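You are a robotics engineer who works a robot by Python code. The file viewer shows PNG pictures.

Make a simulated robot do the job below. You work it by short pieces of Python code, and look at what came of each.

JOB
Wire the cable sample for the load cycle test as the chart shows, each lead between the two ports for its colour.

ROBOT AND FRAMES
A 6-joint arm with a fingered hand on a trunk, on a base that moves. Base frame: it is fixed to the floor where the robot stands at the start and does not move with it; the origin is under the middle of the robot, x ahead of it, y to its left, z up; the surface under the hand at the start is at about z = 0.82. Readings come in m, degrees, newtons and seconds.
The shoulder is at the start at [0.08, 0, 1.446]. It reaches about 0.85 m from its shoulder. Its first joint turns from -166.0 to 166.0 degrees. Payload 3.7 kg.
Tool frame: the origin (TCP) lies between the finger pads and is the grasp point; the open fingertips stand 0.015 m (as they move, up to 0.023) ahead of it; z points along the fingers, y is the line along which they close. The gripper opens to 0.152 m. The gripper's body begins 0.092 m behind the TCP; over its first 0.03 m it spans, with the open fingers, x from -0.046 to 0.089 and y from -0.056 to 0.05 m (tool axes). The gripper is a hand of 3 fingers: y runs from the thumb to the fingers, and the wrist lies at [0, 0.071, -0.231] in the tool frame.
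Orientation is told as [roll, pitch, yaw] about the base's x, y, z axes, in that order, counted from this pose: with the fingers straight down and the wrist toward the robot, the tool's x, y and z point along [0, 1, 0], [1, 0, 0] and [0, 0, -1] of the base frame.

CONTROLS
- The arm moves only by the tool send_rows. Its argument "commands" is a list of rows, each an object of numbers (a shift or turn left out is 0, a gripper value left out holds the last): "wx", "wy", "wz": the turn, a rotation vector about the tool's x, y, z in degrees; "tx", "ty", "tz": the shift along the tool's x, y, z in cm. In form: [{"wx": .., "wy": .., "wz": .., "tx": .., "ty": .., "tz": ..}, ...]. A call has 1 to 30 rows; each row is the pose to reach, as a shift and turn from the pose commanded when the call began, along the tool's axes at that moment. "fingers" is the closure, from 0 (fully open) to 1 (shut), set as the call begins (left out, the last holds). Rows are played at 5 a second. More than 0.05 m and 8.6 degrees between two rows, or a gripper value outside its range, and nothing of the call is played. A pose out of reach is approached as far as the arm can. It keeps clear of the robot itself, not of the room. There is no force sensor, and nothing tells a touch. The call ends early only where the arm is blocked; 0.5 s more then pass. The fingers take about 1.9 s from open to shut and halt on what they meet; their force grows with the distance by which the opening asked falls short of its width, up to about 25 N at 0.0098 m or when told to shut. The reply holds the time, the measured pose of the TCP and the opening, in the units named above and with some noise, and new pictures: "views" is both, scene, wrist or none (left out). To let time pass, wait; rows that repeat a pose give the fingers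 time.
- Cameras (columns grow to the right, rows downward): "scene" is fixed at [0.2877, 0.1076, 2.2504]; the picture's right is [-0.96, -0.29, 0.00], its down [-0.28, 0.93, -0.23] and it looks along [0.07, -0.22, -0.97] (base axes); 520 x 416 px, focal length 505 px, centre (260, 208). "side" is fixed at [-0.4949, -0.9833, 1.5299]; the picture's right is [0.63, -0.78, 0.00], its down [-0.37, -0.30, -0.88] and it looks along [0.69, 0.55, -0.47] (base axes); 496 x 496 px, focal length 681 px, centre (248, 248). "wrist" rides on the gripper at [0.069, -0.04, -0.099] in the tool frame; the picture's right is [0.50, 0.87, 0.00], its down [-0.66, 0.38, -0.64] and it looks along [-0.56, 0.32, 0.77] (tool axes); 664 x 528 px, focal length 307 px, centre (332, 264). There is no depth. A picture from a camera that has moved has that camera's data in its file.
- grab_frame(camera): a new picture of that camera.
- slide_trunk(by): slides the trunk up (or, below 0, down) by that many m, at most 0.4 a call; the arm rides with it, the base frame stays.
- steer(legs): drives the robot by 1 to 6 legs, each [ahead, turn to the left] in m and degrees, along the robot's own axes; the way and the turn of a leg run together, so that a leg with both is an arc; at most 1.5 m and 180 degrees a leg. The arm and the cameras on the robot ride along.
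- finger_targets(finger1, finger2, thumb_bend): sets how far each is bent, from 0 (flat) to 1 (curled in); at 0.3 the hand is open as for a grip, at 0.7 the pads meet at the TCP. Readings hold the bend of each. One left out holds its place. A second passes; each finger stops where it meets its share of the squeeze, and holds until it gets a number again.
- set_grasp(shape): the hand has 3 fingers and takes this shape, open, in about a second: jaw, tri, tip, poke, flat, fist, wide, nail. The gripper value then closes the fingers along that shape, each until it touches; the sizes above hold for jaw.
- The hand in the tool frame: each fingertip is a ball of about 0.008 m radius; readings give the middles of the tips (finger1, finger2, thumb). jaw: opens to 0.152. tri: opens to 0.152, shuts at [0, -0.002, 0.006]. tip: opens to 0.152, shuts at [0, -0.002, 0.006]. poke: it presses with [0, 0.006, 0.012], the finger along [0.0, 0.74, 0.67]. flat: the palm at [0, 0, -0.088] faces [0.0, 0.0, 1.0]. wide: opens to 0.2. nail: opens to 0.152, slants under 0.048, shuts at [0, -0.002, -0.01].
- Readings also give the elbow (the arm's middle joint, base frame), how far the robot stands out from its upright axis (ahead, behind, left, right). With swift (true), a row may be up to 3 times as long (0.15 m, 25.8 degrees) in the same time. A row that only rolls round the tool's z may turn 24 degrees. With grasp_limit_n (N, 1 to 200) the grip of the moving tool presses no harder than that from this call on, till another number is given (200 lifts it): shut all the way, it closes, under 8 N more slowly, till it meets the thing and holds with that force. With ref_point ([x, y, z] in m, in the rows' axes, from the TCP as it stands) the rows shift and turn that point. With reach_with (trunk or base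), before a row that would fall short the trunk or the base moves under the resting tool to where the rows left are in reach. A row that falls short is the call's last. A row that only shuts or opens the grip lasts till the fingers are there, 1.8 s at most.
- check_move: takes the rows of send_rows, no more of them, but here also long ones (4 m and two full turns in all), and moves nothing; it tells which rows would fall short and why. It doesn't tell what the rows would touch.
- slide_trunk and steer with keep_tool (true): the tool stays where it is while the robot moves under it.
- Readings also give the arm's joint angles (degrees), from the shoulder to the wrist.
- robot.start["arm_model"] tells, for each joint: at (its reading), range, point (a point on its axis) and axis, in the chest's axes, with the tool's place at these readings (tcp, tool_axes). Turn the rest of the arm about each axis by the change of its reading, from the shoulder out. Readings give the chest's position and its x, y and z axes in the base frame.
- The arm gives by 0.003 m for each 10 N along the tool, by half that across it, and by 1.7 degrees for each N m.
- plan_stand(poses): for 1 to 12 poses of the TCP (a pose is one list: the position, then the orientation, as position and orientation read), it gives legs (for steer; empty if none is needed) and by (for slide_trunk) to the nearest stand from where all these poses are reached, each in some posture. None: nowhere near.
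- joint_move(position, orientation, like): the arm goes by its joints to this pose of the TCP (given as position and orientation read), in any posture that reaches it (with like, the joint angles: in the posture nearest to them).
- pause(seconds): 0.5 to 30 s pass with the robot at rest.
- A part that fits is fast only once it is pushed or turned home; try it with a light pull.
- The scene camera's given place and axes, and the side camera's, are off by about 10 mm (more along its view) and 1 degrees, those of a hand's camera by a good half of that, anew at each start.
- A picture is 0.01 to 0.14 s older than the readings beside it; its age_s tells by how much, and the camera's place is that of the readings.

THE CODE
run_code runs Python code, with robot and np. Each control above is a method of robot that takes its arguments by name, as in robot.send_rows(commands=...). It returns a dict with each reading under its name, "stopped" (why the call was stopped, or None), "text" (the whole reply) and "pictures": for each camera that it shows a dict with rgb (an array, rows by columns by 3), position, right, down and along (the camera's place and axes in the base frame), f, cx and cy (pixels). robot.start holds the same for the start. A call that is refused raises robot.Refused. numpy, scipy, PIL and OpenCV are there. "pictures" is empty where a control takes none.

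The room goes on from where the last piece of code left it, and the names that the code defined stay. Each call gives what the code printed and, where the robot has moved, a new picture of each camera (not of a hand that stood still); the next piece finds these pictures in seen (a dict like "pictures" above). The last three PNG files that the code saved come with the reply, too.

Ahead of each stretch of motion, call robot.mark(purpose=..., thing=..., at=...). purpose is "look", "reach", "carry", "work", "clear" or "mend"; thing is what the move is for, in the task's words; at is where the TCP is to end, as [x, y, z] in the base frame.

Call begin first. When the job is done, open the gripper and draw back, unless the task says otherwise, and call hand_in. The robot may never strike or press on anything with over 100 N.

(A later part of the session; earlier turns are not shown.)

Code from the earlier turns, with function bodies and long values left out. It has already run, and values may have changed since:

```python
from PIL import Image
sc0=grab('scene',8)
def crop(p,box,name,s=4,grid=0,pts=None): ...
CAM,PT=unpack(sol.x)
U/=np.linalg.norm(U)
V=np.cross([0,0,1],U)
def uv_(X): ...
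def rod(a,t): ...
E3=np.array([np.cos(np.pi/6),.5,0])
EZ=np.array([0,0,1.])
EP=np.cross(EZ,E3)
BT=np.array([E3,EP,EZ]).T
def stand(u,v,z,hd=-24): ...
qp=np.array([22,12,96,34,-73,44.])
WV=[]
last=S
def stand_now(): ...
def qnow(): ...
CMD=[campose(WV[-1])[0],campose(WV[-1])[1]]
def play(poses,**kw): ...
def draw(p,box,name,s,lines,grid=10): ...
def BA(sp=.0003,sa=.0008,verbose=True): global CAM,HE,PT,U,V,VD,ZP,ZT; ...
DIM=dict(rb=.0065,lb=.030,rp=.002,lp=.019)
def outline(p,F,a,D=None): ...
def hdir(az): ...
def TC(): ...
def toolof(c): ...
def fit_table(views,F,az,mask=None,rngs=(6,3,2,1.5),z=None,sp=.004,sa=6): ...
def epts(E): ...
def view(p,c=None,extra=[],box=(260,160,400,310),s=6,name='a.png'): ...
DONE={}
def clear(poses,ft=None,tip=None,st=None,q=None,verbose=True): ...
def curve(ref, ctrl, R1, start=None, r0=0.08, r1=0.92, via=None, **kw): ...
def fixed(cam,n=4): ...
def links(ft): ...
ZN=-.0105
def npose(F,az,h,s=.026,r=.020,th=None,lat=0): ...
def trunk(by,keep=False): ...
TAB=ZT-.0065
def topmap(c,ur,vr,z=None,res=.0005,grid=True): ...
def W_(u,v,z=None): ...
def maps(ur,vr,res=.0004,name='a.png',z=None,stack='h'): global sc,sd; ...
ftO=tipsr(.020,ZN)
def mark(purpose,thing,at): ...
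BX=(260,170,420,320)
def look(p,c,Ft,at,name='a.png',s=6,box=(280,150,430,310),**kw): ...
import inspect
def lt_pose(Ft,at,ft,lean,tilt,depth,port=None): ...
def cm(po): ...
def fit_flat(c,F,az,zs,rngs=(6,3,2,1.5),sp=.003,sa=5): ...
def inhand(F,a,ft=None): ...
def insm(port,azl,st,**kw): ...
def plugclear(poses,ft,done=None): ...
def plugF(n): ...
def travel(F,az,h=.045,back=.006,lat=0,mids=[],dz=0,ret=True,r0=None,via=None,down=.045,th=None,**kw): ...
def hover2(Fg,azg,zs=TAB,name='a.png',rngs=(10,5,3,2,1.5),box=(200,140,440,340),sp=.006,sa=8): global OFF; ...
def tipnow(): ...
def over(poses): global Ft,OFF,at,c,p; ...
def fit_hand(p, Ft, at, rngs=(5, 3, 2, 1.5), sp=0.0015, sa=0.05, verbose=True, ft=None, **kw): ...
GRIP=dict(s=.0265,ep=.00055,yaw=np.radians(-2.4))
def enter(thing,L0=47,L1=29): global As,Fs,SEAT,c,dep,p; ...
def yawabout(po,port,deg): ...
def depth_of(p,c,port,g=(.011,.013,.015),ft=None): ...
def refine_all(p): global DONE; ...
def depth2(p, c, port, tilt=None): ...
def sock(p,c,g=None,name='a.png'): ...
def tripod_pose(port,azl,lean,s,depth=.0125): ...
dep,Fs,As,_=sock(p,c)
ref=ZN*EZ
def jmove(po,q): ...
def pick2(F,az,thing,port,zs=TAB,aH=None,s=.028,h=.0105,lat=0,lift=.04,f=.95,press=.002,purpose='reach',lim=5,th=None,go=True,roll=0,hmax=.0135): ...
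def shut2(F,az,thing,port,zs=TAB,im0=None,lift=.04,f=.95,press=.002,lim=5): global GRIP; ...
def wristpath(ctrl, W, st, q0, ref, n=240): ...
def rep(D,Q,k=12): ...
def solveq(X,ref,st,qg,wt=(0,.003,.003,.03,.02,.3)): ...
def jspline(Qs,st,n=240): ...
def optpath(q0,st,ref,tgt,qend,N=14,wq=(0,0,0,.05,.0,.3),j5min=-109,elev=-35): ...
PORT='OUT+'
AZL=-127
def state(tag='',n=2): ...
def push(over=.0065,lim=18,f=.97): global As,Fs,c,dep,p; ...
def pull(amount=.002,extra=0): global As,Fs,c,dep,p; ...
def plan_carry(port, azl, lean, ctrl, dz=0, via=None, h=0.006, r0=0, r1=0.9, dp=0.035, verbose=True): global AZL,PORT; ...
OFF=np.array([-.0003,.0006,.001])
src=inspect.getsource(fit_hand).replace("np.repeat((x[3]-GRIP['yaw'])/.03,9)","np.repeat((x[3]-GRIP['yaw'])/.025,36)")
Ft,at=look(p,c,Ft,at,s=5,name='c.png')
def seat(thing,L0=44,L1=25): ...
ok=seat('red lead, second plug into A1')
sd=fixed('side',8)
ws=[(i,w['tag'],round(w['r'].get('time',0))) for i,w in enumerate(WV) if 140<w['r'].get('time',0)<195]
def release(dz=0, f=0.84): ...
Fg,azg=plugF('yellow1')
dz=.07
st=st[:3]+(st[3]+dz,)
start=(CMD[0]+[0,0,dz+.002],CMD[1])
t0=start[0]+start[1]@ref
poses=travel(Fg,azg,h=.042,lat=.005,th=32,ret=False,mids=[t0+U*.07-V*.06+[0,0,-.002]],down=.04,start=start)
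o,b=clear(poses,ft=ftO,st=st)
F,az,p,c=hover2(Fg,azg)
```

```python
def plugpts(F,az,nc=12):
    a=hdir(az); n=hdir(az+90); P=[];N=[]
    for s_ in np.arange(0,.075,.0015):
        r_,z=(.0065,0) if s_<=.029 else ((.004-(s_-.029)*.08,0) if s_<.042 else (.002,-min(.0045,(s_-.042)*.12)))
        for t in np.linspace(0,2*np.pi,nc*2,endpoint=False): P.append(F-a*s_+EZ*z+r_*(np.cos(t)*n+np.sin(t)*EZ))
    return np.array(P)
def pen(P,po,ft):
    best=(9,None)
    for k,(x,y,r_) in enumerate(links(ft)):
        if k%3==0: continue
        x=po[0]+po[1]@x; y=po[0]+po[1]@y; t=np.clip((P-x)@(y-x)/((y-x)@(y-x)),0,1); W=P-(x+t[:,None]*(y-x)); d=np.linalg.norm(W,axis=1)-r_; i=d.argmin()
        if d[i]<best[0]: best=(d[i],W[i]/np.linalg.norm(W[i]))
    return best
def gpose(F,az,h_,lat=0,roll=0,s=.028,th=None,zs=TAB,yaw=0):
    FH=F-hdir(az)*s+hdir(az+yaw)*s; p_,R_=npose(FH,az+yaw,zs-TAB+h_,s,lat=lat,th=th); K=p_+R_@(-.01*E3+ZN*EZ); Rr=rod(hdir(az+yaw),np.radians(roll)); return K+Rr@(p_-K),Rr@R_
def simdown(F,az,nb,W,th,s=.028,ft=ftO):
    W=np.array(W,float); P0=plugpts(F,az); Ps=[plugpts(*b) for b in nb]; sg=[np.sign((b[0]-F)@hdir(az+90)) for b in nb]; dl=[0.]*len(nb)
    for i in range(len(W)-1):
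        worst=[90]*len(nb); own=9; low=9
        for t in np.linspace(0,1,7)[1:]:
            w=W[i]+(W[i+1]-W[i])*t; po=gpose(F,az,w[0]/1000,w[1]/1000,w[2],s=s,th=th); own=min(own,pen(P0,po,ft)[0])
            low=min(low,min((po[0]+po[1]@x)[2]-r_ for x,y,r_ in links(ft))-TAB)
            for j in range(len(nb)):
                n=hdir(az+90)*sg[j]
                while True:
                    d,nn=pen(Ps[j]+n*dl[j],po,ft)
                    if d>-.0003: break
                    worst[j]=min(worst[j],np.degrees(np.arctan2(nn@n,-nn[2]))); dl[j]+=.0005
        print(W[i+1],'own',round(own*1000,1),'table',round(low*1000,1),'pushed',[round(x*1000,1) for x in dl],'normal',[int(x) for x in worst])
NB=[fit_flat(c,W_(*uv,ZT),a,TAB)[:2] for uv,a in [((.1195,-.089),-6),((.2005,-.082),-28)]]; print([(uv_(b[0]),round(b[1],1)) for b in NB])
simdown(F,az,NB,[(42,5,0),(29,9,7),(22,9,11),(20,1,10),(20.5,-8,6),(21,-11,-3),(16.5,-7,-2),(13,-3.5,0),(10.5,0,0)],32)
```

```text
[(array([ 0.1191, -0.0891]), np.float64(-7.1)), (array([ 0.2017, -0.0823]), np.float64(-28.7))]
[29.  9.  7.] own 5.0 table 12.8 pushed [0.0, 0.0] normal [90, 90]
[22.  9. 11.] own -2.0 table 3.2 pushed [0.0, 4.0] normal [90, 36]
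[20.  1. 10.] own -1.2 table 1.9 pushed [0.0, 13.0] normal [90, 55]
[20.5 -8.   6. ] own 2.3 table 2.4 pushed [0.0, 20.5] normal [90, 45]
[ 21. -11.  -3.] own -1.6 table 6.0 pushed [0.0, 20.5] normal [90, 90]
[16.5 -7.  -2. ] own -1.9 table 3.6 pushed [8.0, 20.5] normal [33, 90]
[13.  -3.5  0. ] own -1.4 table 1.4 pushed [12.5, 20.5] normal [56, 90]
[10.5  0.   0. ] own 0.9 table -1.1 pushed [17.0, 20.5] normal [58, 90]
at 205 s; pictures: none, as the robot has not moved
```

```python
def pick3(F,az,thing,port,W,zs=TAB,s=.028,lift=.04,f=.95,press=.002,lim=5,th=None,go=True,hmax=.0135,yaw=0):
    poses=[cm(gpose(F,az,w[0]/1000,w[1]/1000,w[2],s=s,th=th,zs=zs,yaw=yaw)) for w in W]; o,b=clear(poses)
    assert o[:,7].min()>1.5 and o[:,6].max()<.1
    mark('reach',thing,poses[-1][0])
    r=play(poses); p0,c0=state('down',1)
    F,az,E=fit_flat(c0,F,az,zs); a,R=toolof(c0); print('down',inhand(R.T@(F-a),R.T@hdir(az)))
    im0=view(p0,extra=outline(c0,F,hdir(az)),box=BX,s=4,name=None)
    hh=(np.array(last['fingertips'])@R.T+a)[1:,2]-zs; yw=np.degrees(np.arcsin((R.T@hdir(az))@EP))
    if hh.mean()>hmax-.0005 or abs(yw)>6 or not go: Image.fromarray(im0).save('a.png'); print('HOLD: tips',hh,'yaw',yw); return None,(F,az)
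    return shut2(F,az,thing,port,zs,im0,lift,f,press,lim)
W=[(29,7,7),(22.5,7.5,11),(21,-1,9),(22,-9.5,1.5),(19.5,-9,-3),(16.5,-6,-2),(13,-2.8,-.5),(10.5,0,0)]
simdown(F,az,NB,[(42,5,0)]+W,32)
Ft,at=pick3(F,az,'yellow lead plug','B1',W,th=32)
```

```text
[29.  7.  7.] own 6.0 table 12.8 pushed [0.0, 0.0] normal [90, 90]
[22.5  7.5 11. ] own -0.6 table 3.7 pushed [0.0, 5.0] normal [90, 26]
[21. -1.  9.] own 0.4 table 3.5 pushed [0.0, 14.0] normal [90, 49]
[22.  -9.5  1.5] own 1.4 table 4.5 pushed [0.0, 16.0] normal [90, 39]
[19.5 -9.  -3. ] own -1.5 table 6.0 pushed [3.5, 16.0] normal [23, 90]
[16.5 -6.  -2. ] own -1.5 table 3.6 pushed [9.0, 17.5] normal [40, 28]
[13.  -2.8 -0.5] own -0.6 table 1.1 pushed [13.5, 18.0] normal [57, 45]
[10.5  0.   0. ] own 1.4 table -1.1 pushed [17.0, 18.0] normal [58, 90]
rows 8 ik err 0.0 margin 12.2 at 0 maxdq 6.1 | [('f2', 'table', -5, 7), ('f3', 'table', -4, 7), ('f1', 'table', 15, 7), ('f1', 'box', 18, 3), ('palm', 'table', 53, 7), ('f2', 'box', 62, 3), ('f3', 'box', 64, 3)]
down err [-0.9 -0.9  3.2] [-0.21 -0.02 -0.07] h [27.5 10.3 10.3] r [21.5 19.9 19.7] z [-10.7  -9.9 -10.1] 5
down phi 57.9 yaw 3.8 s 28.0 d 4.0 lat -1.0
shut err [-0.6 -0.5  4.1] [-0.37 -0.01 -0.1 ] h [22.3 11.3 11.2] r [12.4 14.2 14.5] z [-11.6 -11.2 -11. ] 7
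shut phi 57.8 yaw 5.1 s 27.0 d 5.0 lat 0.7
lift err [-0.9  0.7  1.7] [-0.16 -0.02 -0.06] h [59.9 48.9 47.9] r [12.4 14.2 14.3] z [-11.6 -11.2  -9.8] 5
hand F [10.9  2.7 10.3] tip [25.4  4.2 22. ] n 43 good 31
lift phi 51.2 yaw 4.9 s 27.6 d 4.6 lat 0.5
at 209 s; pictures: scene, wrist, side, a.png
```

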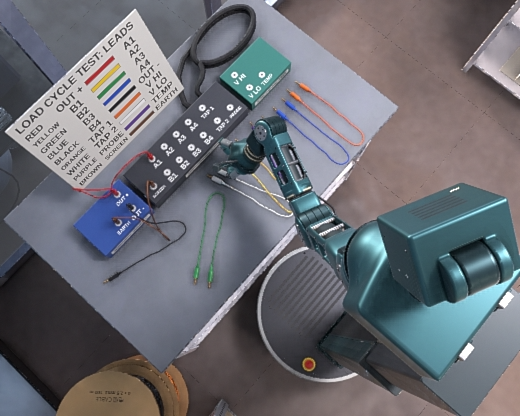

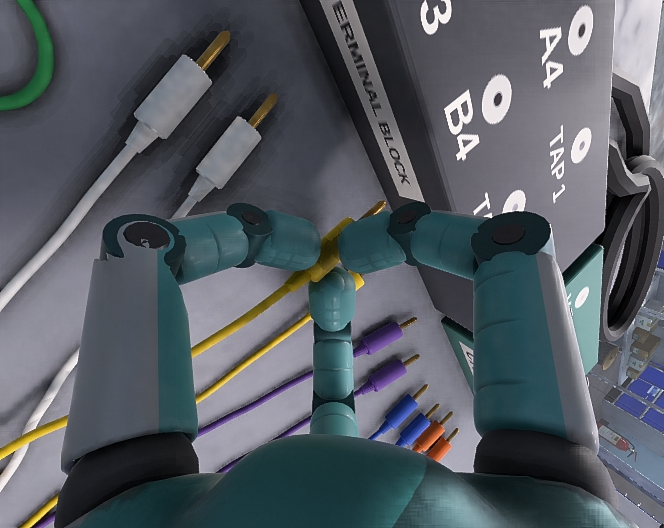

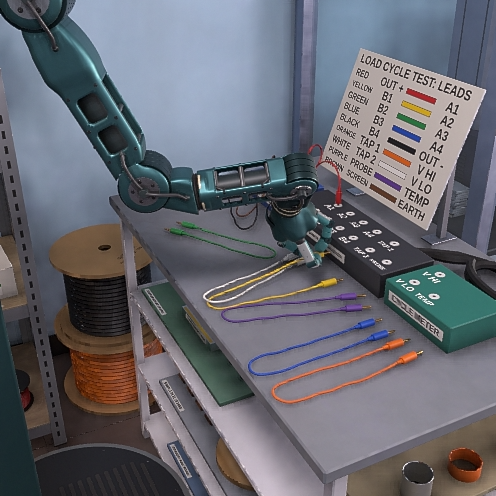

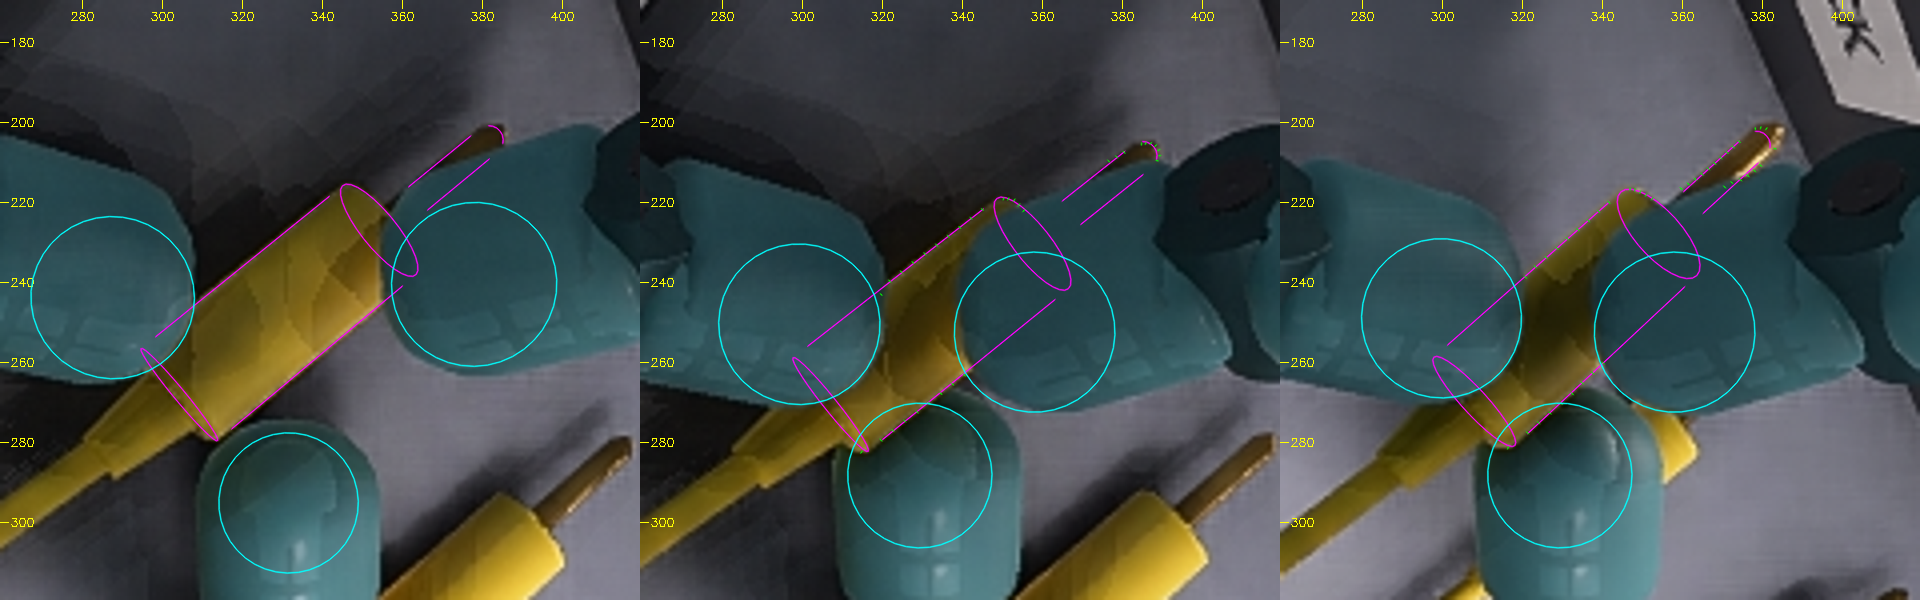

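```python
exec(src.replace("np.repeat((x[3]-GRIP['yaw'])/.025,36)","np.repeat((x[3]-GRIP['yaw'])/.035,12)"))
p=WV[-1]; Ft,at,E=fit_hand(p,Ft,at); Ft,at,E=fit_hand(p,Ft,at); print(inhand(Ft,at)); GRIP['yaw']=np.arcsin(at@EP)
view(p,extra=outline(TC(),Ft,at)+epts(E),box=BX,s=5)
OFF=np.array([-.0003,.0006,.0012]); t0=tipnow()
for azl in (-120,-126,-132):
    poses,o,b=plan_carry('B1',azl,46,[t0+[0,0,.04]-V*.004,W_(.075,-.035,.925),PT['B1']+[0,0,.028]+U*.004],r0=.05,r1=.88)
```

```text
hand F [11.9  1.1  8. ] tip [27.6  1.7 18.2] n 46 good 36
hand F [11.9  1.1  7.9] tip [27.6  1.6 18.2] n 46 good 36
phi 56.8 yaw 1.6 s 26.5 d 4.7 lat 0.6
rows 17 ik err 0.0 margin 5.5 at 2 maxdq 9.7 | [('tip', 'box', 3, 16), ('f1', 'box', 13, 16), ('f3', 'plug A1', 22, 16), ('f2', 'plug SCREEN', 37, 16), ('f3', 'plug SCREEN', 39, 16), ('f3', 'box', 40, 16), ('f2', 'box', 41, 16)]
rows 5 ik err 0.0 margin 27.9 at 1 maxdq 29.4 | [('f1', 'box', 7, 1), ('f3', 'plug A1', 12, 3), ('f3', 'box', 21, 3), ('f2', 'box', 22, 3), ('f2', 'plug SCREEN', 35, 1), ('f3', 'plug SCREEN', 37, 1), ('f1', 'plug A1', 45, 1)]
plugs (18, 'f3', 'A1', 16) (10, 'f3', 'A1', 3)
rows 18 ik err 0.0 margin 6.1 at 2 maxdq 9.7 | [('tip', 'box', 3, 17), ('f1', 'box', 13, 17), ('f3', 'plug A1', 21, 17), ('f2', 'plug SCREEN', 35, 17), ('f3', 'plug SCREEN', 40, 17), ('f3', 'box', 40, 17), ('f2', 'box', 41, 17)]
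rows 5 ik err 0.0 margin 22.3 at 4 maxdq 29.9 | [('f1', 'box', 7, 1), ('f3', 'plug A1', 11, 3), ('f3', 'box', 21, 3), ('f2', 'box', 22, 3), ('f2', 'plug SCREEN', 34, 1), ('f3', 'plug SCREEN', 38, 1), ('f1', 'plug A1', 46, 1)]
plugs (17, 'f3', 'A1', 17) (10, 'f3', 'A1', 3)
rows 18 ik err 0.0 margin 6.7 at 2 maxdq 9.9 | [('tip', 'box', 3, 17), ('f1', 'box', 13, 17), ('f3', 'plug A1', 21, 17), ('f2', 'plug SCREEN', 34, 17), ('f3', 'box', 40, 17), ('f2', 'box', 41, 17), ('f3', 'plug SCREEN', 42, 17)]
rows 5 ik err 0.0 margin 14.9 at 4 maxdq 31.5 | [('f1', 'box', 7, 1), ('f3', 'plug A1', 12, 3), ('f3', 'box', 21, 3), ('f2', 'box', 22, 3), ('f2', 'plug SCREEN', 32, 1), ('f3', 'plug SCREEN', 40, 1), ('f1', 'plug A1', 48, 1)]
plugs (16, 'f3', 'A1', 17) (11, 'f3', 'A1', 3)
at 209 s; pictures: a.png
```

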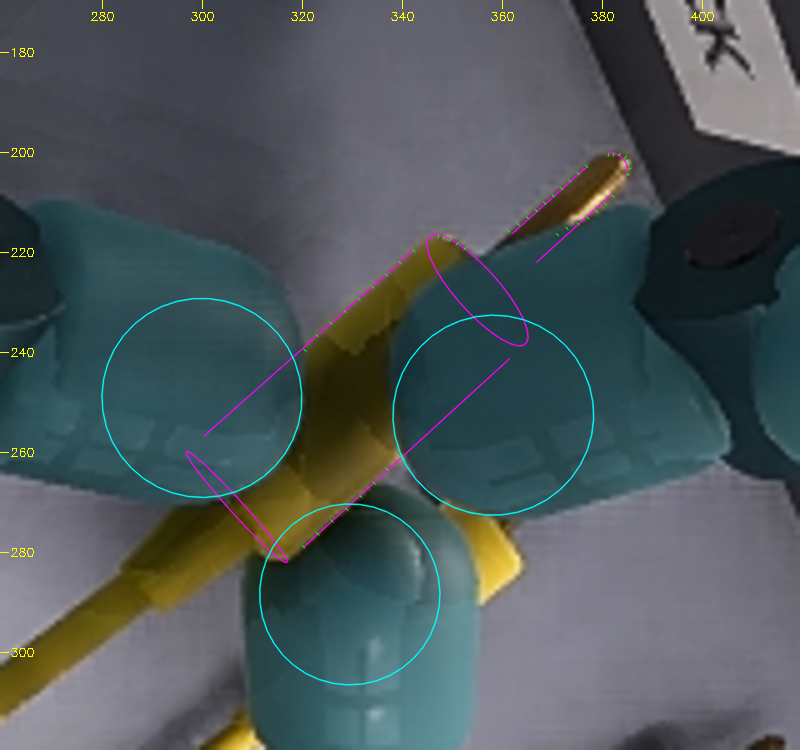

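```python
poses,o,b=plan_carry('B1',-124,46,[t0+[0,0,.035]-V*.002,W_(.075,-.035,.92),PT['B1']+[0,0,.024]+U*.006-V*.004],r0=.03,r1=.88)
assert o[:,7].min()>3 and o[:,6].max()<.1
mark('carry','yellow lead plug into B1',poses[-1][0]); over(poses)
```

```text
rows 17 ik err 0.0 margin 6.7 at 2 maxdq 9.3 | [('tip', 'box', 3, 16), ('f1', 'box', 13, 16), ('f3', 'plug A1', 21, 16), ('f2', 'plug SCREEN', 36, 16), ('f3', 'plug SCREEN', 40, 16), ('f3', 'box', 40, 16), ('f2', 'box', 41, 16)]
rows 5 ik err 0.0 margin 24.7 at 4 maxdq 29.5 | [('f1', 'box', 7, 1), ('f3', 'plug A1', 12, 3), ('f3', 'box', 21, 3), ('f2', 'box', 22, 3), ('f2', 'plug SCREEN', 34, 1), ('f3', 'plug SCREEN', 38, 1), ('f1', 'plug A1', 46, 1)]
plugs (17, 'f3', 'A1', 16) (10, 'f3', 'A1', 3)
over err [0.3 1.2 2. ] [ 0.29  0.04 -0.1 ] h [ 94.8 106.4 107.5] r [11.4 14.5 13.6] z [-11.6  -9.3 -10.5] 7
hand F [12.  -0.6  8.6] tip [27.5 -1.3 19. ] n 50 good 45
tip-hole mm [ 3.5 -0.3  6.4] axis [-0.035 -0.182 -0.983] [('OUT+', 27), ('OUT-', 20), ('SCREEN', 46), ('B1', 49), ('B2', 60), ('A1', 44), ('A2', 19)] [0.1 0.1 0.1]
phi 56.1 yaw -2.1 s 26.1 d 4.8 lat 0.0
at 213 s; pictures: scene, wrist, side, a.png
```

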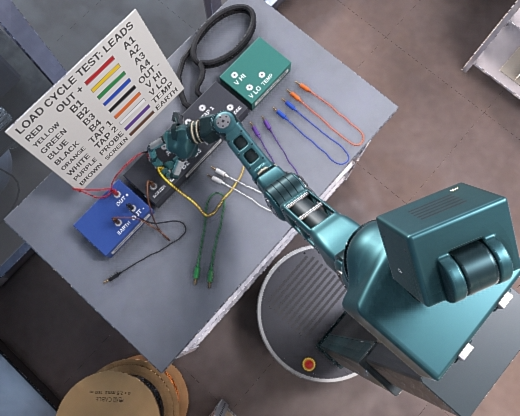

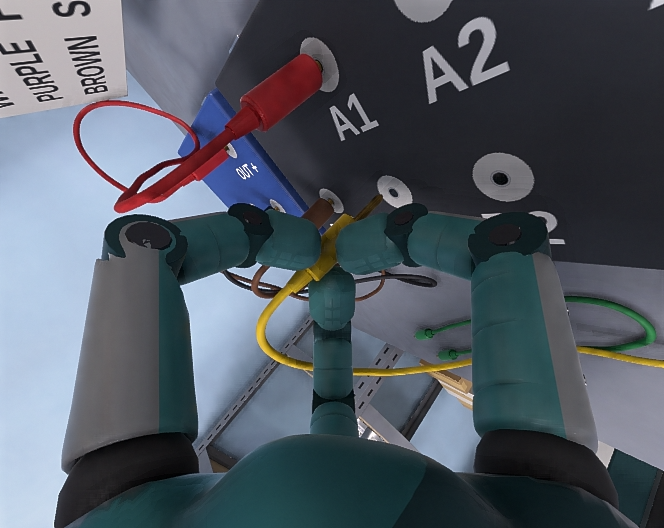

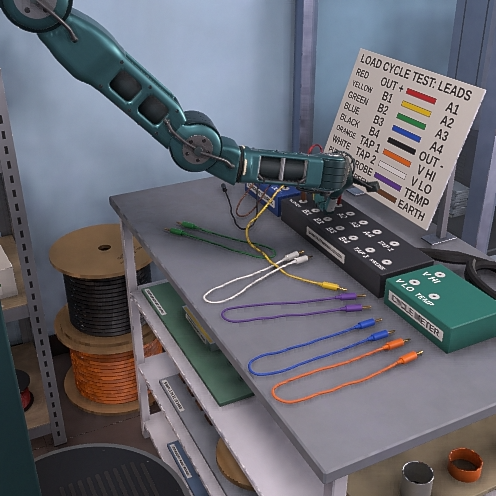

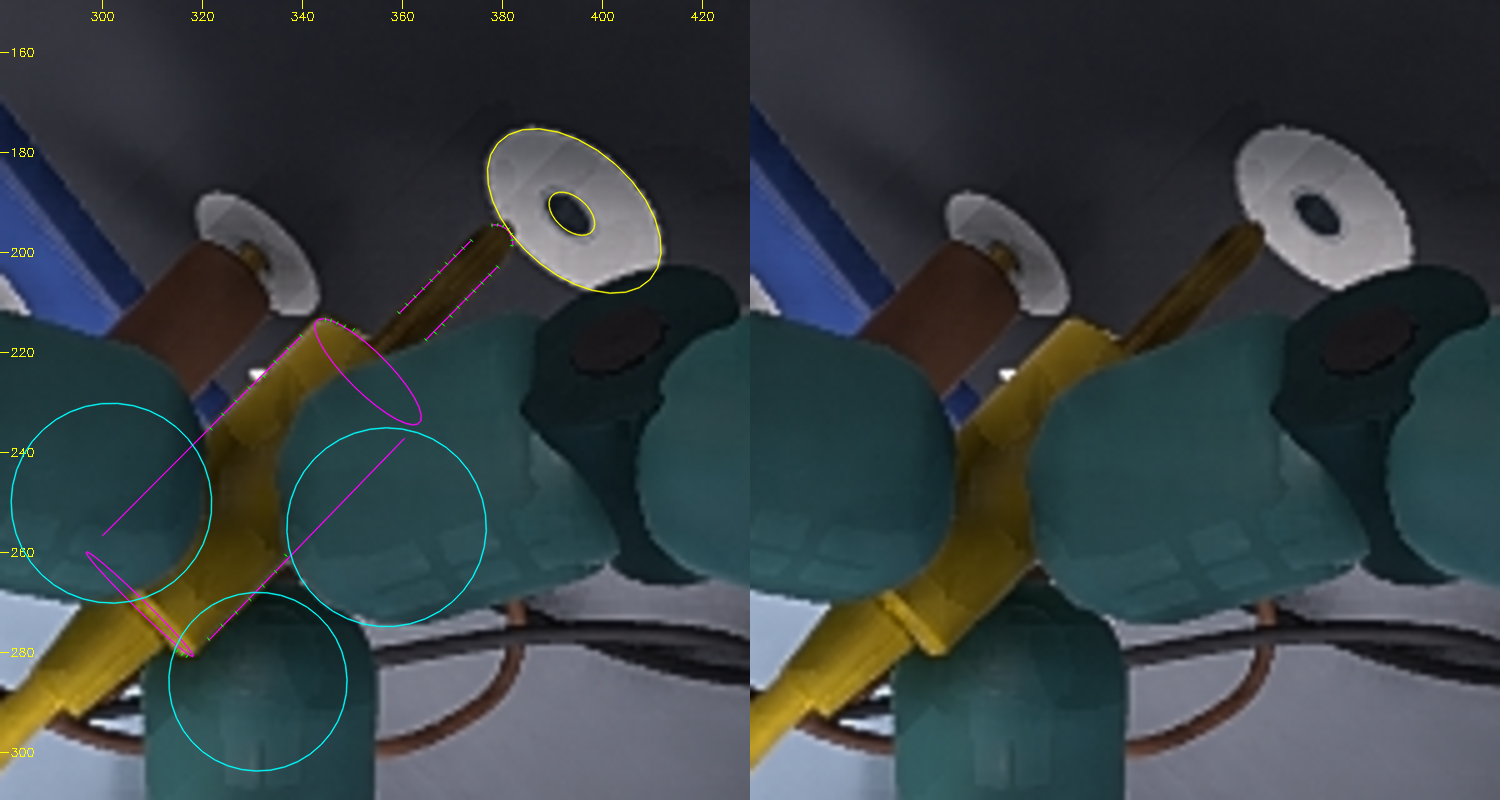

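```python
def enter(thing,L0=47,L1=29):
    global p,c,dep,Fs,As,SEAT
    ft0=np.array(last['fingertips']); tl=np.degrees(np.arccos(at[2]))-L0
    T_=toolof(c); e_=T_[0]+T_[1]@(Ft+at*DIM['lp'])-PT[PORT]
    seq=([(L0,tl,-.0045)] if np.hypot(e_[0],e_[1])>.0018 else [])+[(L0,tl,-.002),(L0,tl,.0005),(L0,tl*.9,.0027),(L0-2,tl*.55,.0047),(L0-5.5,tl*.2,.006)]
    n=int(np.ceil((L0-5.5-L1)/5.5)); seq+=[(L,0,.0066) for L in np.linspace(L0-5.5,L1,n+1)[1:]]
    poses=[cm(lt_pose(Ft,at,ft0,*s_)) for s_ in seq]; real=[(P[0]+OFF,P[1]) for P in poses]; real.append((real[-1][0]-[0,0,.008],real[-1][1])); o,b=clear(real); print(plugclear(real,ft0))
    assert o[:,7].min()>1.5 and o[:,6].max()<.1
    mark('work',thing,poses[-1][0]-[0,0,.008])
    r=play(poses); p,c=state('in',2); dep,Fs,As,_=sock(p,c,(.003,.006,.008,.010))
ok=seat('yellow lead plug into B1',L0=46); print(ok)
```

```text
rows 10 ik err 0.0 margin 10.8 at 8 maxdq 9.1 | [('f1', 'box', 7, 4), ('f3', 'plug A1', 12, 9), ('f3', 'box', 21, 9), ('f2', 'box', 22, 9), ('f2', 'plug SCREEN', 33, 2), ('f3', 'plug SCREEN', 41, 2), ('f1', 'plug A1', 48, 0)]
(10, 'f3', 'A1', 9)
in err [0.5 0.9 2.1] [-0.06 -0.24  0.18] h [89.4 97.7 94.7] r [11.8 15.5 15.3] z [-12.2 -11.2 -10.1] 7
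DEPTH 5.9 front,rear [(5.9, 10), (6.6, 6)] | phi 24.7 yaw -3.7 s 27.8 d 4.0 lat 1.0
push err [1.5 1.1 8. ] [ 0.08 -0.54  0.03] h [86.3 85.9 84.1] r [ 3.2 14.3 14.2] z [-16.   -9.6  -9.3] 6
lag [ 1.2 -0.   6. ]
DEPTH 13.6 front,rear [(13.5, 10), (14.0, 6)] | phi 26.1 yaw -2.2 s 24.2 d 3.3 lat 0.7
pull err [0.3 1.3 0.3] [0.03 0.03 0.01] h [84.  83.8 83.3] r [ 5.3 14.  14.2] z [-13.5  -7.1  -7.9] 7
lag [-0.   0.1 -1.7]
DEPTH 13.7 front,rear [(13.5, 10), (14.6, 6)] | phi 25.5 yaw -3.0 s 22.8 d 3.4 lat 0.4
True
at 218 s; pictures: scene, wrist, side, a.png
```

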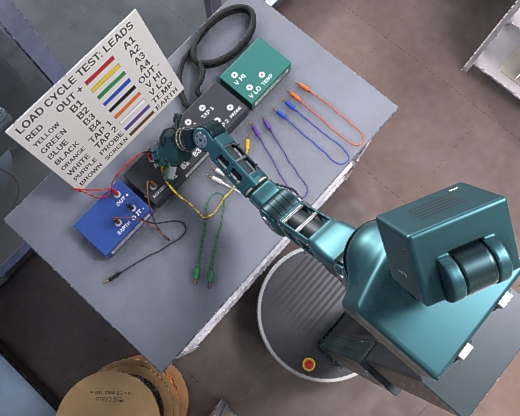

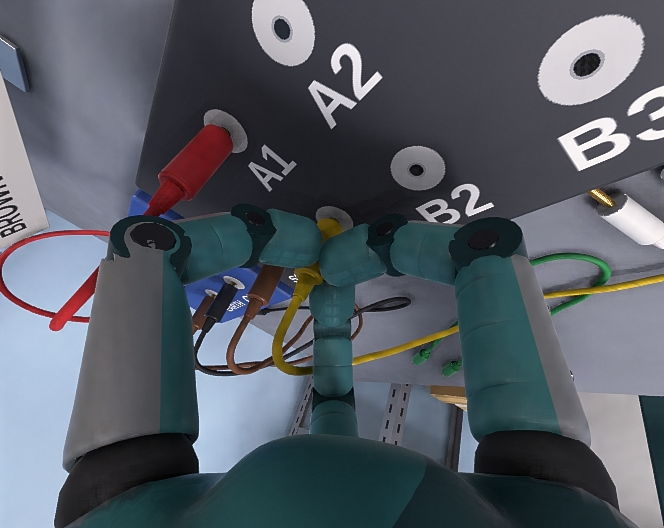

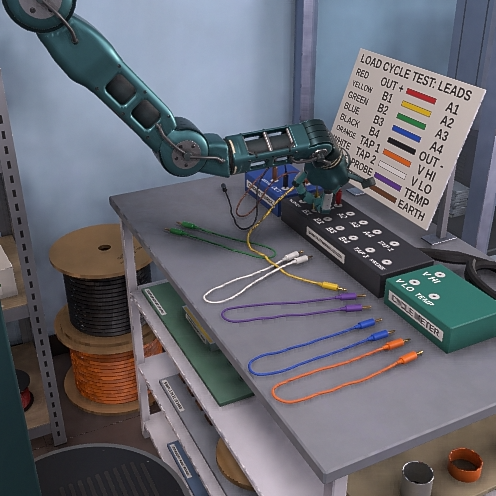

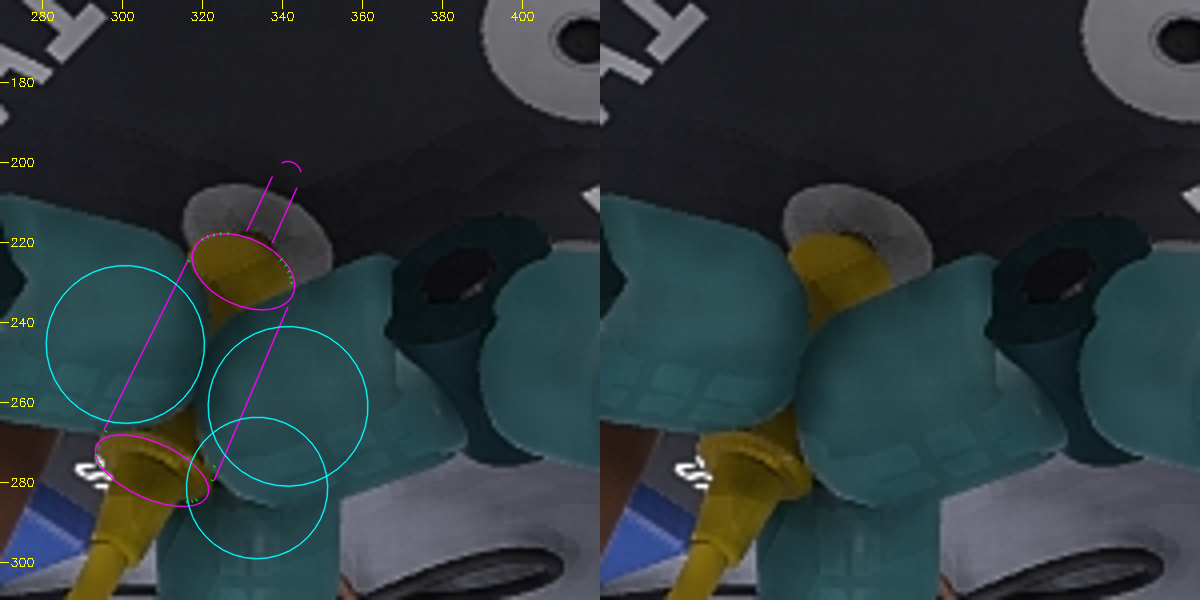

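```python
DONE['B1']='yellow'
sd=fixed('side',8); Image.fromarray(topmap(sd,(-.06,.40),(-.37,-.04),res=.0004)).save('a.png')
crop(sd,(195,215,375,325),'b.png',8,10)
```

```text
at 218 s; pictures: a.png, b.png
```

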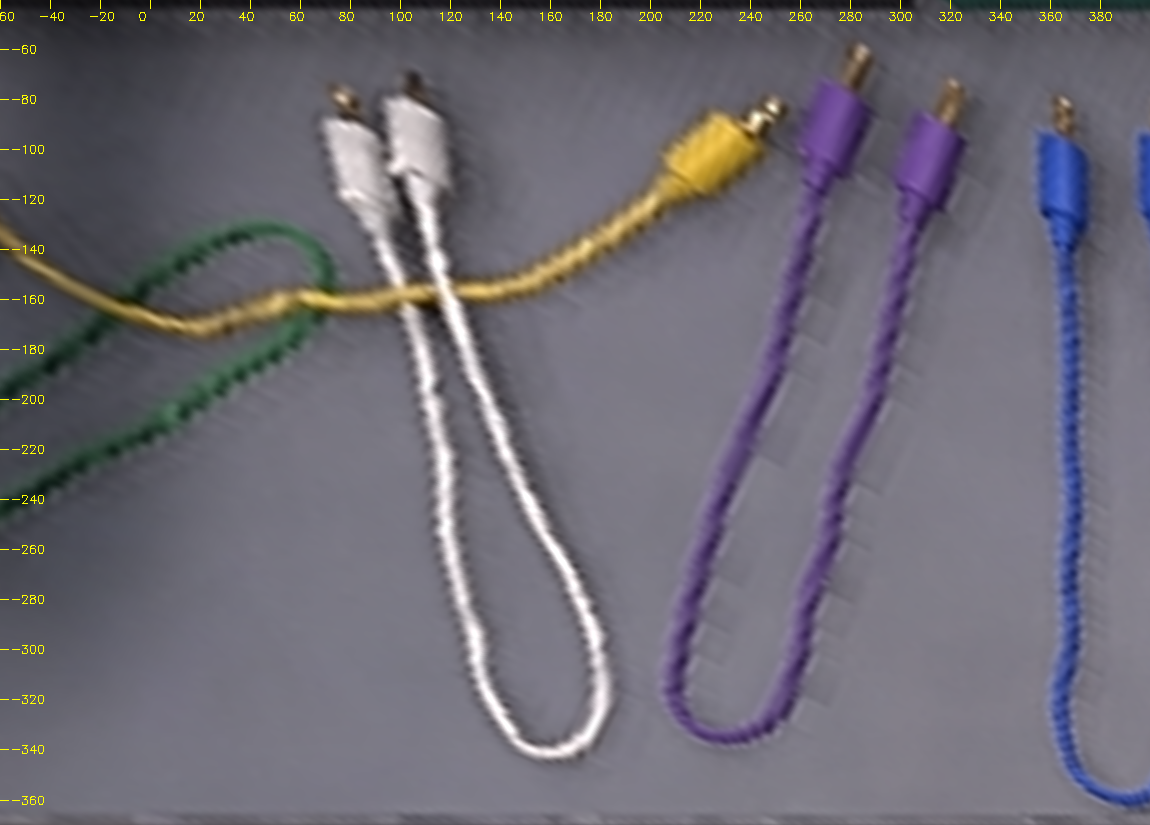

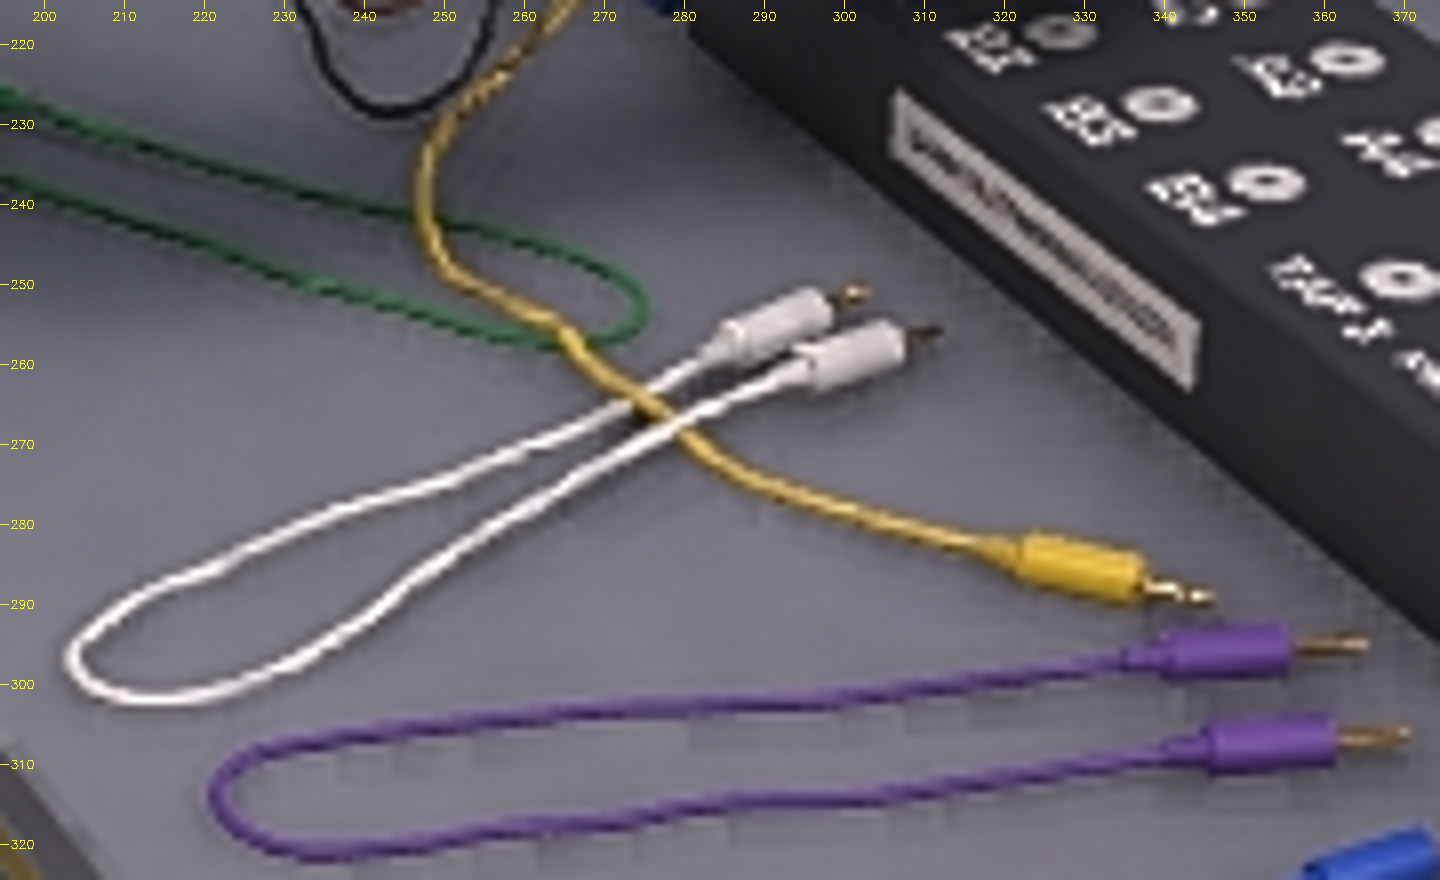

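```python
w=[w for w in WV if w['tag']=='lift'][-1]; cw=refine_all(w)
W2=fit_table([cw],W_(.106,-.084,ZT),-16,rngs=(14,8,4,2,1.5),sp=.008,sa=10)[:2]; W1=fit_table([cw],W_(.081,-.093,ZT),-10,rngs=(10,6,3,2,1.5),sp=.008,sa=10)[:2]
print(uv_(W2[0]),W2[1],uv_(W1[0]),W1[1])
draw(w,(100,0,340,240),'a.png',4,outline(cw,W2[0],hdir(W2[1]))+outline(cw,W1[0],hdir(W1[1])),20)
Wp=[(42,-18,-20),(34,-21,-25),(32,-12,-25),(29,-5,-21),(21,-4,-11),(14.5,-2,-3),(10.5,0,0)]
simdown(W2[0],W2[1],[W1],[(50,-15,-12)]+Wp,31)
for z in (1.385,1.42,1.45):
    print(z,end=' '); clear([gpose(W2[0],W2[1],w_[0]/1000,w_[1]/1000,w_[2],th=31) for w_ in [(50,-15,-12)]+Wp],ft=ftO,st=stand(.066,-.64,z),q=qp)
print([(z,[(a,int(m)) for a in range(-140,-180,-5) for m in [insm('VLO',a,stand(.066,-.64,z),L0=46,L1=25)] if m>0]) for z in (1.25,1.29,1.33,1.36)])
```

```text
[ 0.1089 -0.0895] -9.62400827141875 [ 0.0816 -0.0944] -10.11685620858528
[ 42. -18. -20.] own 10.2 table 17.8 pushed [0.0] normal [90]
[ 34. -21. -25.] own 0.2 table 6.8 pushed [0.0] normal [90]
[ 32. -12. -25.] own -0.0 table 4.8 pushed [3.0] normal [43]
[ 29.  -5. -21.] own 0.7 table 4.2 pushed [11.5] normal [46]
[ 21.  -4. -11.] own 1.2 table 2.5 pushed [16.0] normal [50]
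[14.5 -2.  -3. ] own 1.3 table 1.2 pushed [19.0] normal [65]
[10.5  0.   0. ] own 2.1 table -0.8 pushed [22.0] normal [68]
1.385 rows 8 ik err 0.0 margin 8.8 at 0 maxdq 9.1 | [('f2', 'table', -1, 7), ('f3', 'table', -1, 7), ('f1', 'table', 16, 7), ('f1', 'box', 27, 2), ('palm', 'table', 57, 7), ('f2', 'box', 61, 2), ('f3', 'box', 70, 2)]
1.42 rows 8 ik err 0.0 margin 15.8 at 0 maxdq 8.9 | [('f2', 'table', -1, 7), ('f3', 'table', -1, 7), ('f1', 'table', 16, 7), ('f1', 'box', 27, 2), ('palm', 'table', 57, 7), ('f2', 'box', 61, 2), ('f3', 'box', 70, 2)]
1.45 rows 8 ik err 0.0 margin 22.1 at 0 maxdq 8.9 | [('f2', 'table', -1, 7), ('f3', 'table', -1, 7), ('f1', 'table', 16, 7), ('f1', 'box', 27, 2), ('palm', 'table', 57, 7), ('f2', 'box', 61, 2), ('f3', 'box', 70, 2)]
[(1.25, [(-150, 16), (-155, 9), (-160, 3)]), (1.29, [(-155, 14), (-160, 7), (-165, 1)]), (1.33, [(-165, 5)]), (1.36, [(-170, 2)])]
at 218 s; pictures: a.png
```

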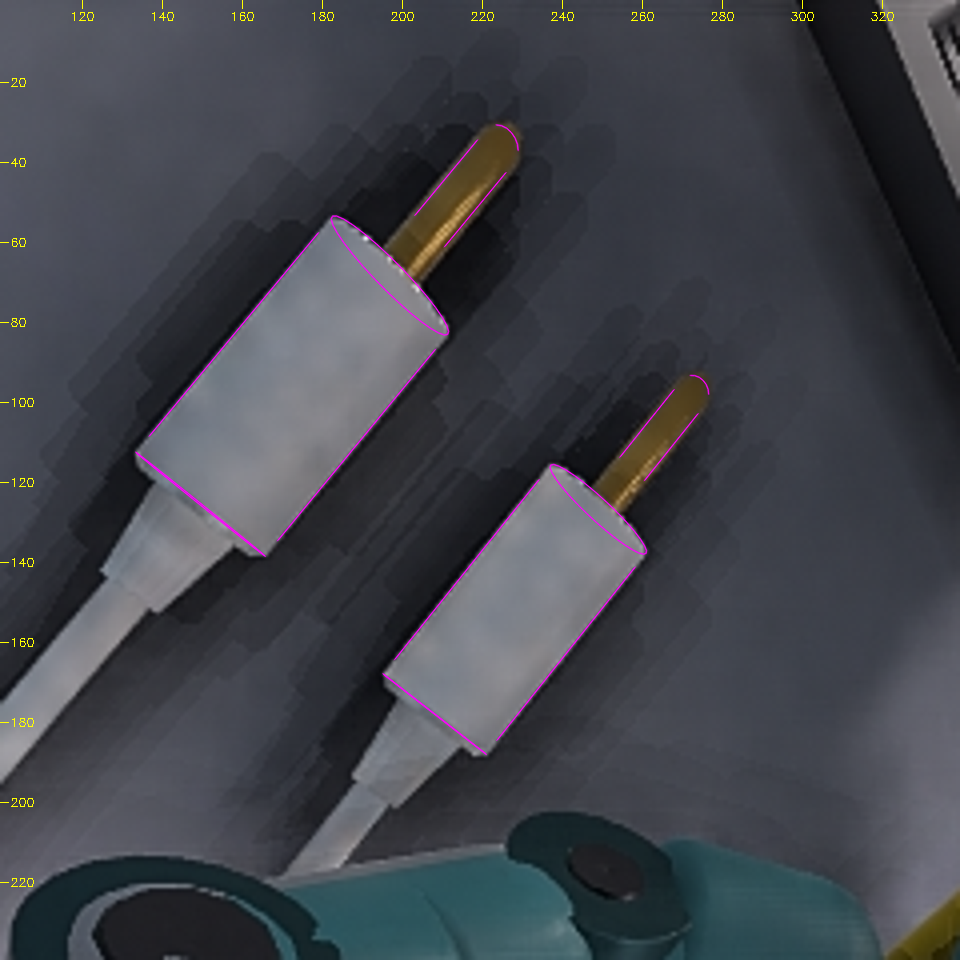

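```python
import inspect
print(CMD,OFF,stand_now(),qnow(),last['fingertips'])
```

```text
[array([ 0.6643, -0.2212,  0.894 ]), array([[-0.1713, -0.9559,  0.2385],
       [-0.9014,  0.2498,  0.3536],
       [-0.3976, -0.1544, -0.9045]])] [0.0003 0.0012 0.002 ] (0.0618, -0.0156, -24.0, 1.3864) [  6.5  31.5  61.6  38.5 -53.2 159. ] [[0.005, 0.0018, -0.0135], [-0.0115, 0.0079, -0.0071], [0.0001, -0.0142, -0.0079]]
at 218 s; pictures: none, as the robot has not moved
```

```python
maps((-.42,.62),(-.38,.16),res=.0008,stack='v')
s_=fixed('side'); Image.fromarray(np.clip(s_['rgb'],0,255).astype(np.uint8)).resize((992,992),Image.BICUBIC).save('b.png')
```

```text
at 218 s; pictures: a.png, b.png
```

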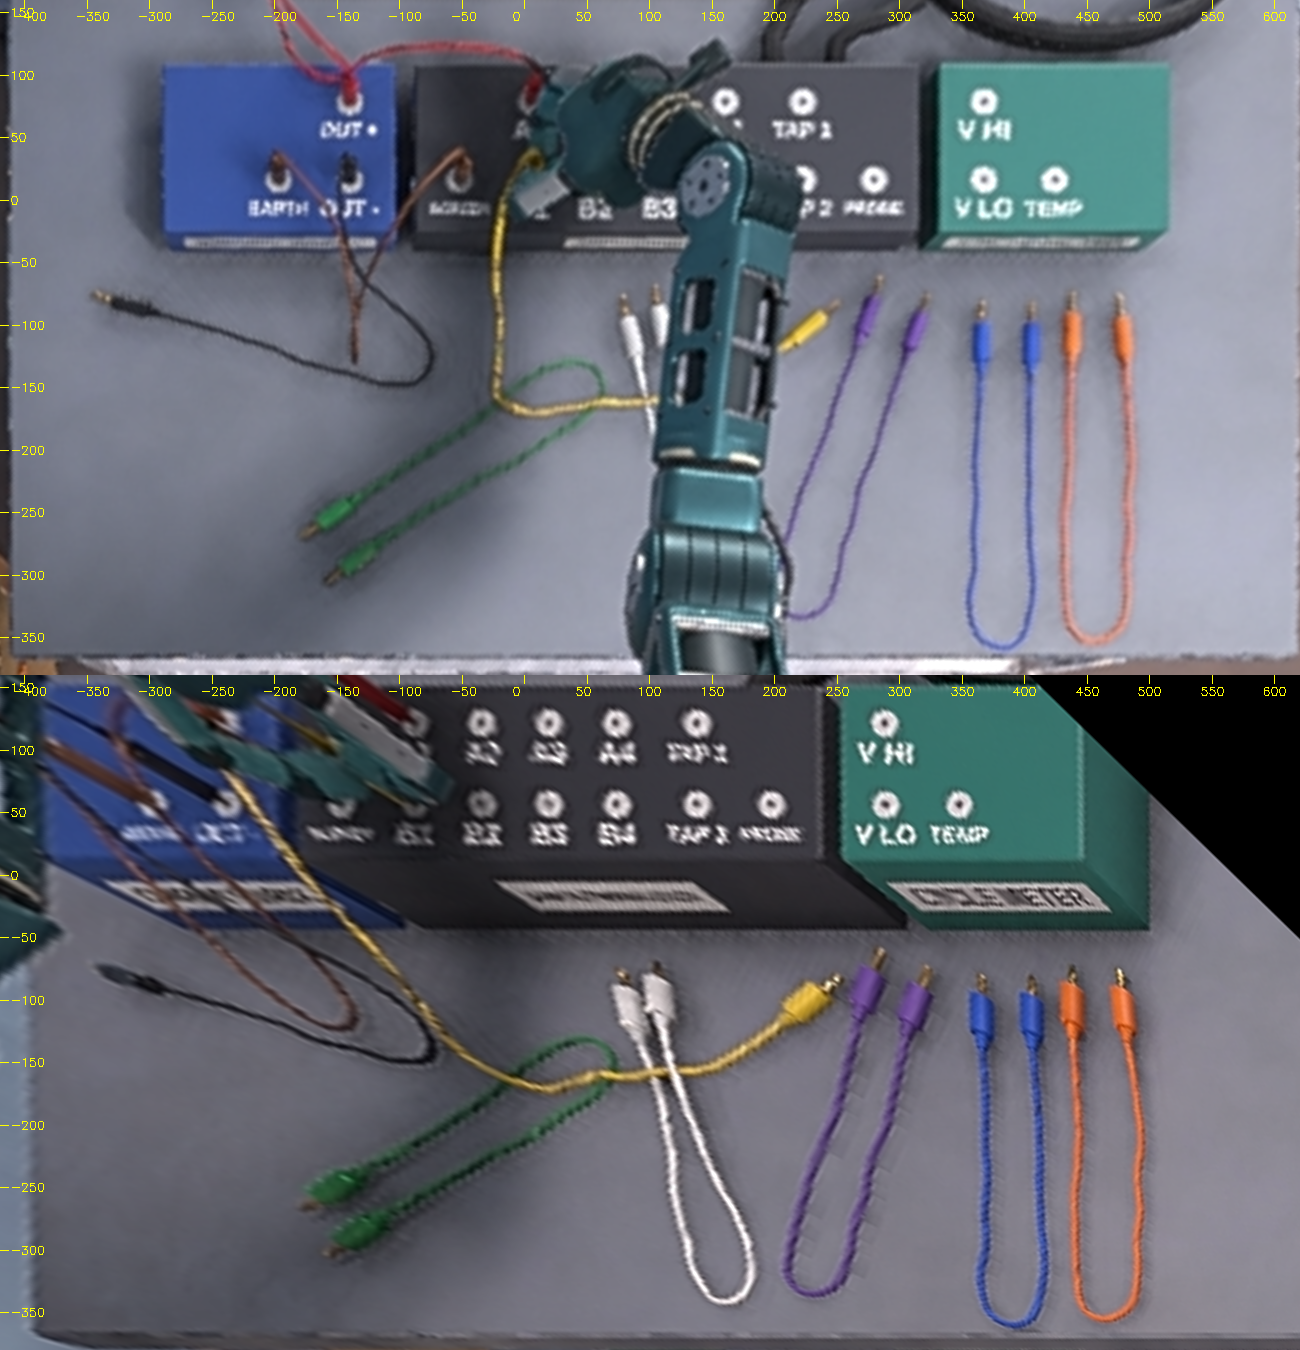

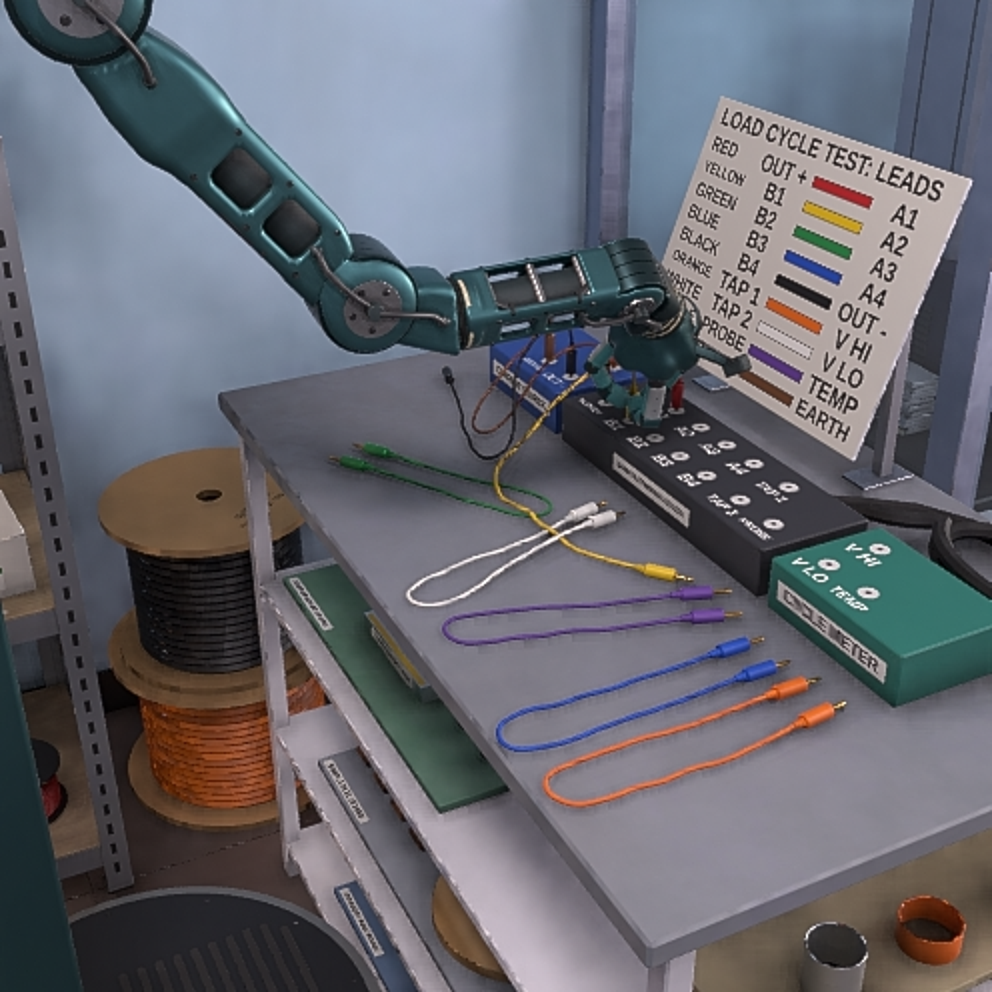

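```python
print(W2,W1,Wp)
F,az=W2; dz=.04
g=cm(gpose(F,az,.050,-.015,-12,th=31))
ref=ZN*EZ
start=(CMD[0]+hdir(AZL)*.002+[0,0,.004+dz],CMD[1])
t0=start[0]+start[1]@ref; t1=g[0]+g[1]@ref
print(uv_(t0),t0[2],uv_(t1),t1[2])
ctrl=[t0+[0,0,.018]+U*.006,W_(.06,-.05,.965),t1+[0,0,.04],t1]
poses=curve(ref,ctrl,g[1],start=start,r0=.12,r1=.97,dp=.04,da=7.8)
st=stand_now(); st=st[:3]+(st[3]+dz,)
o,b=clear(poses,ft=ftO,st=st); print(plugclear(poses,ftO)); print(o[[0,len(o)//2,-1]].round(0))
for P in poses: 
    x=P[0]+P[1]@ref; print(uv_(x).round(3),x[2].round(3))
```

```text
(array([ 0.542 , -0.278 ,  0.8268]), np.float64(-9.62400827141875)) (array([ 0.5487, -0.2511,  0.8268]), np.float64(-10.11685620858528)) [(42, -18, -20), (34, -21, -25), (32, -12, -25), (29, -5, -21), (21, -4, -11), (14.5, -2, -3), (10.5, 0, 0)]
[ 0.0134 -0.0023] 0.9474661092538036 [ 0.1284 -0.1046] 0.8733203033776926
rows 20 ik err 0.0 margin 13.1 at 0 maxdq 9.0 | [('f3', 'table', 29, 19), ('f1', 'box', 33, 19), ('f3', 'plug B1', 37, 0), ('f1', 'plug B1', 39, 0), ('f2', 'plug B1', 39, 0), ('f2', 'table', 41, 19), ('f3', 'plug A1', 48, 0)]
(30, 'f3', 'B1', 0)
[[  7.  31.  66.  38. -57. 159.   0.  13.]
 [ 12.  25.  77.  43. -92.  89.   0.  23.]
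 [ 15.  15.  78.  23. -98.  23.   0.  17.]]
[ 0.021 -0.007] 0.958
[ 0.025 -0.01 ] 0.96
[ 0.029 -0.014] 0.961
[ 0.034 -0.019] 0.962
[ 0.04  -0.025] 0.961
[ 0.046 -0.031] 0.96
[ 0.053 -0.038] 0.958
[ 0.059 -0.044] 0.956
[ 0.067 -0.051] 0.952
[ 0.074 -0.058] 0.949
[ 0.082 -0.065] 0.944
[ 0.09  -0.073] 0.938
[ 0.098 -0.079] 0.933
[ 0.105 -0.085] 0.926
[ 0.111 -0.091] 0.919
[ 0.117 -0.095] 0.911
[ 0.122 -0.099] 0.903
[ 0.125 -0.102] 0.894
[ 0.128 -0.104] 0.883
[ 0.128 -0.105] 0.873
at 218 s; pictures: none, as the robot has not moved
```

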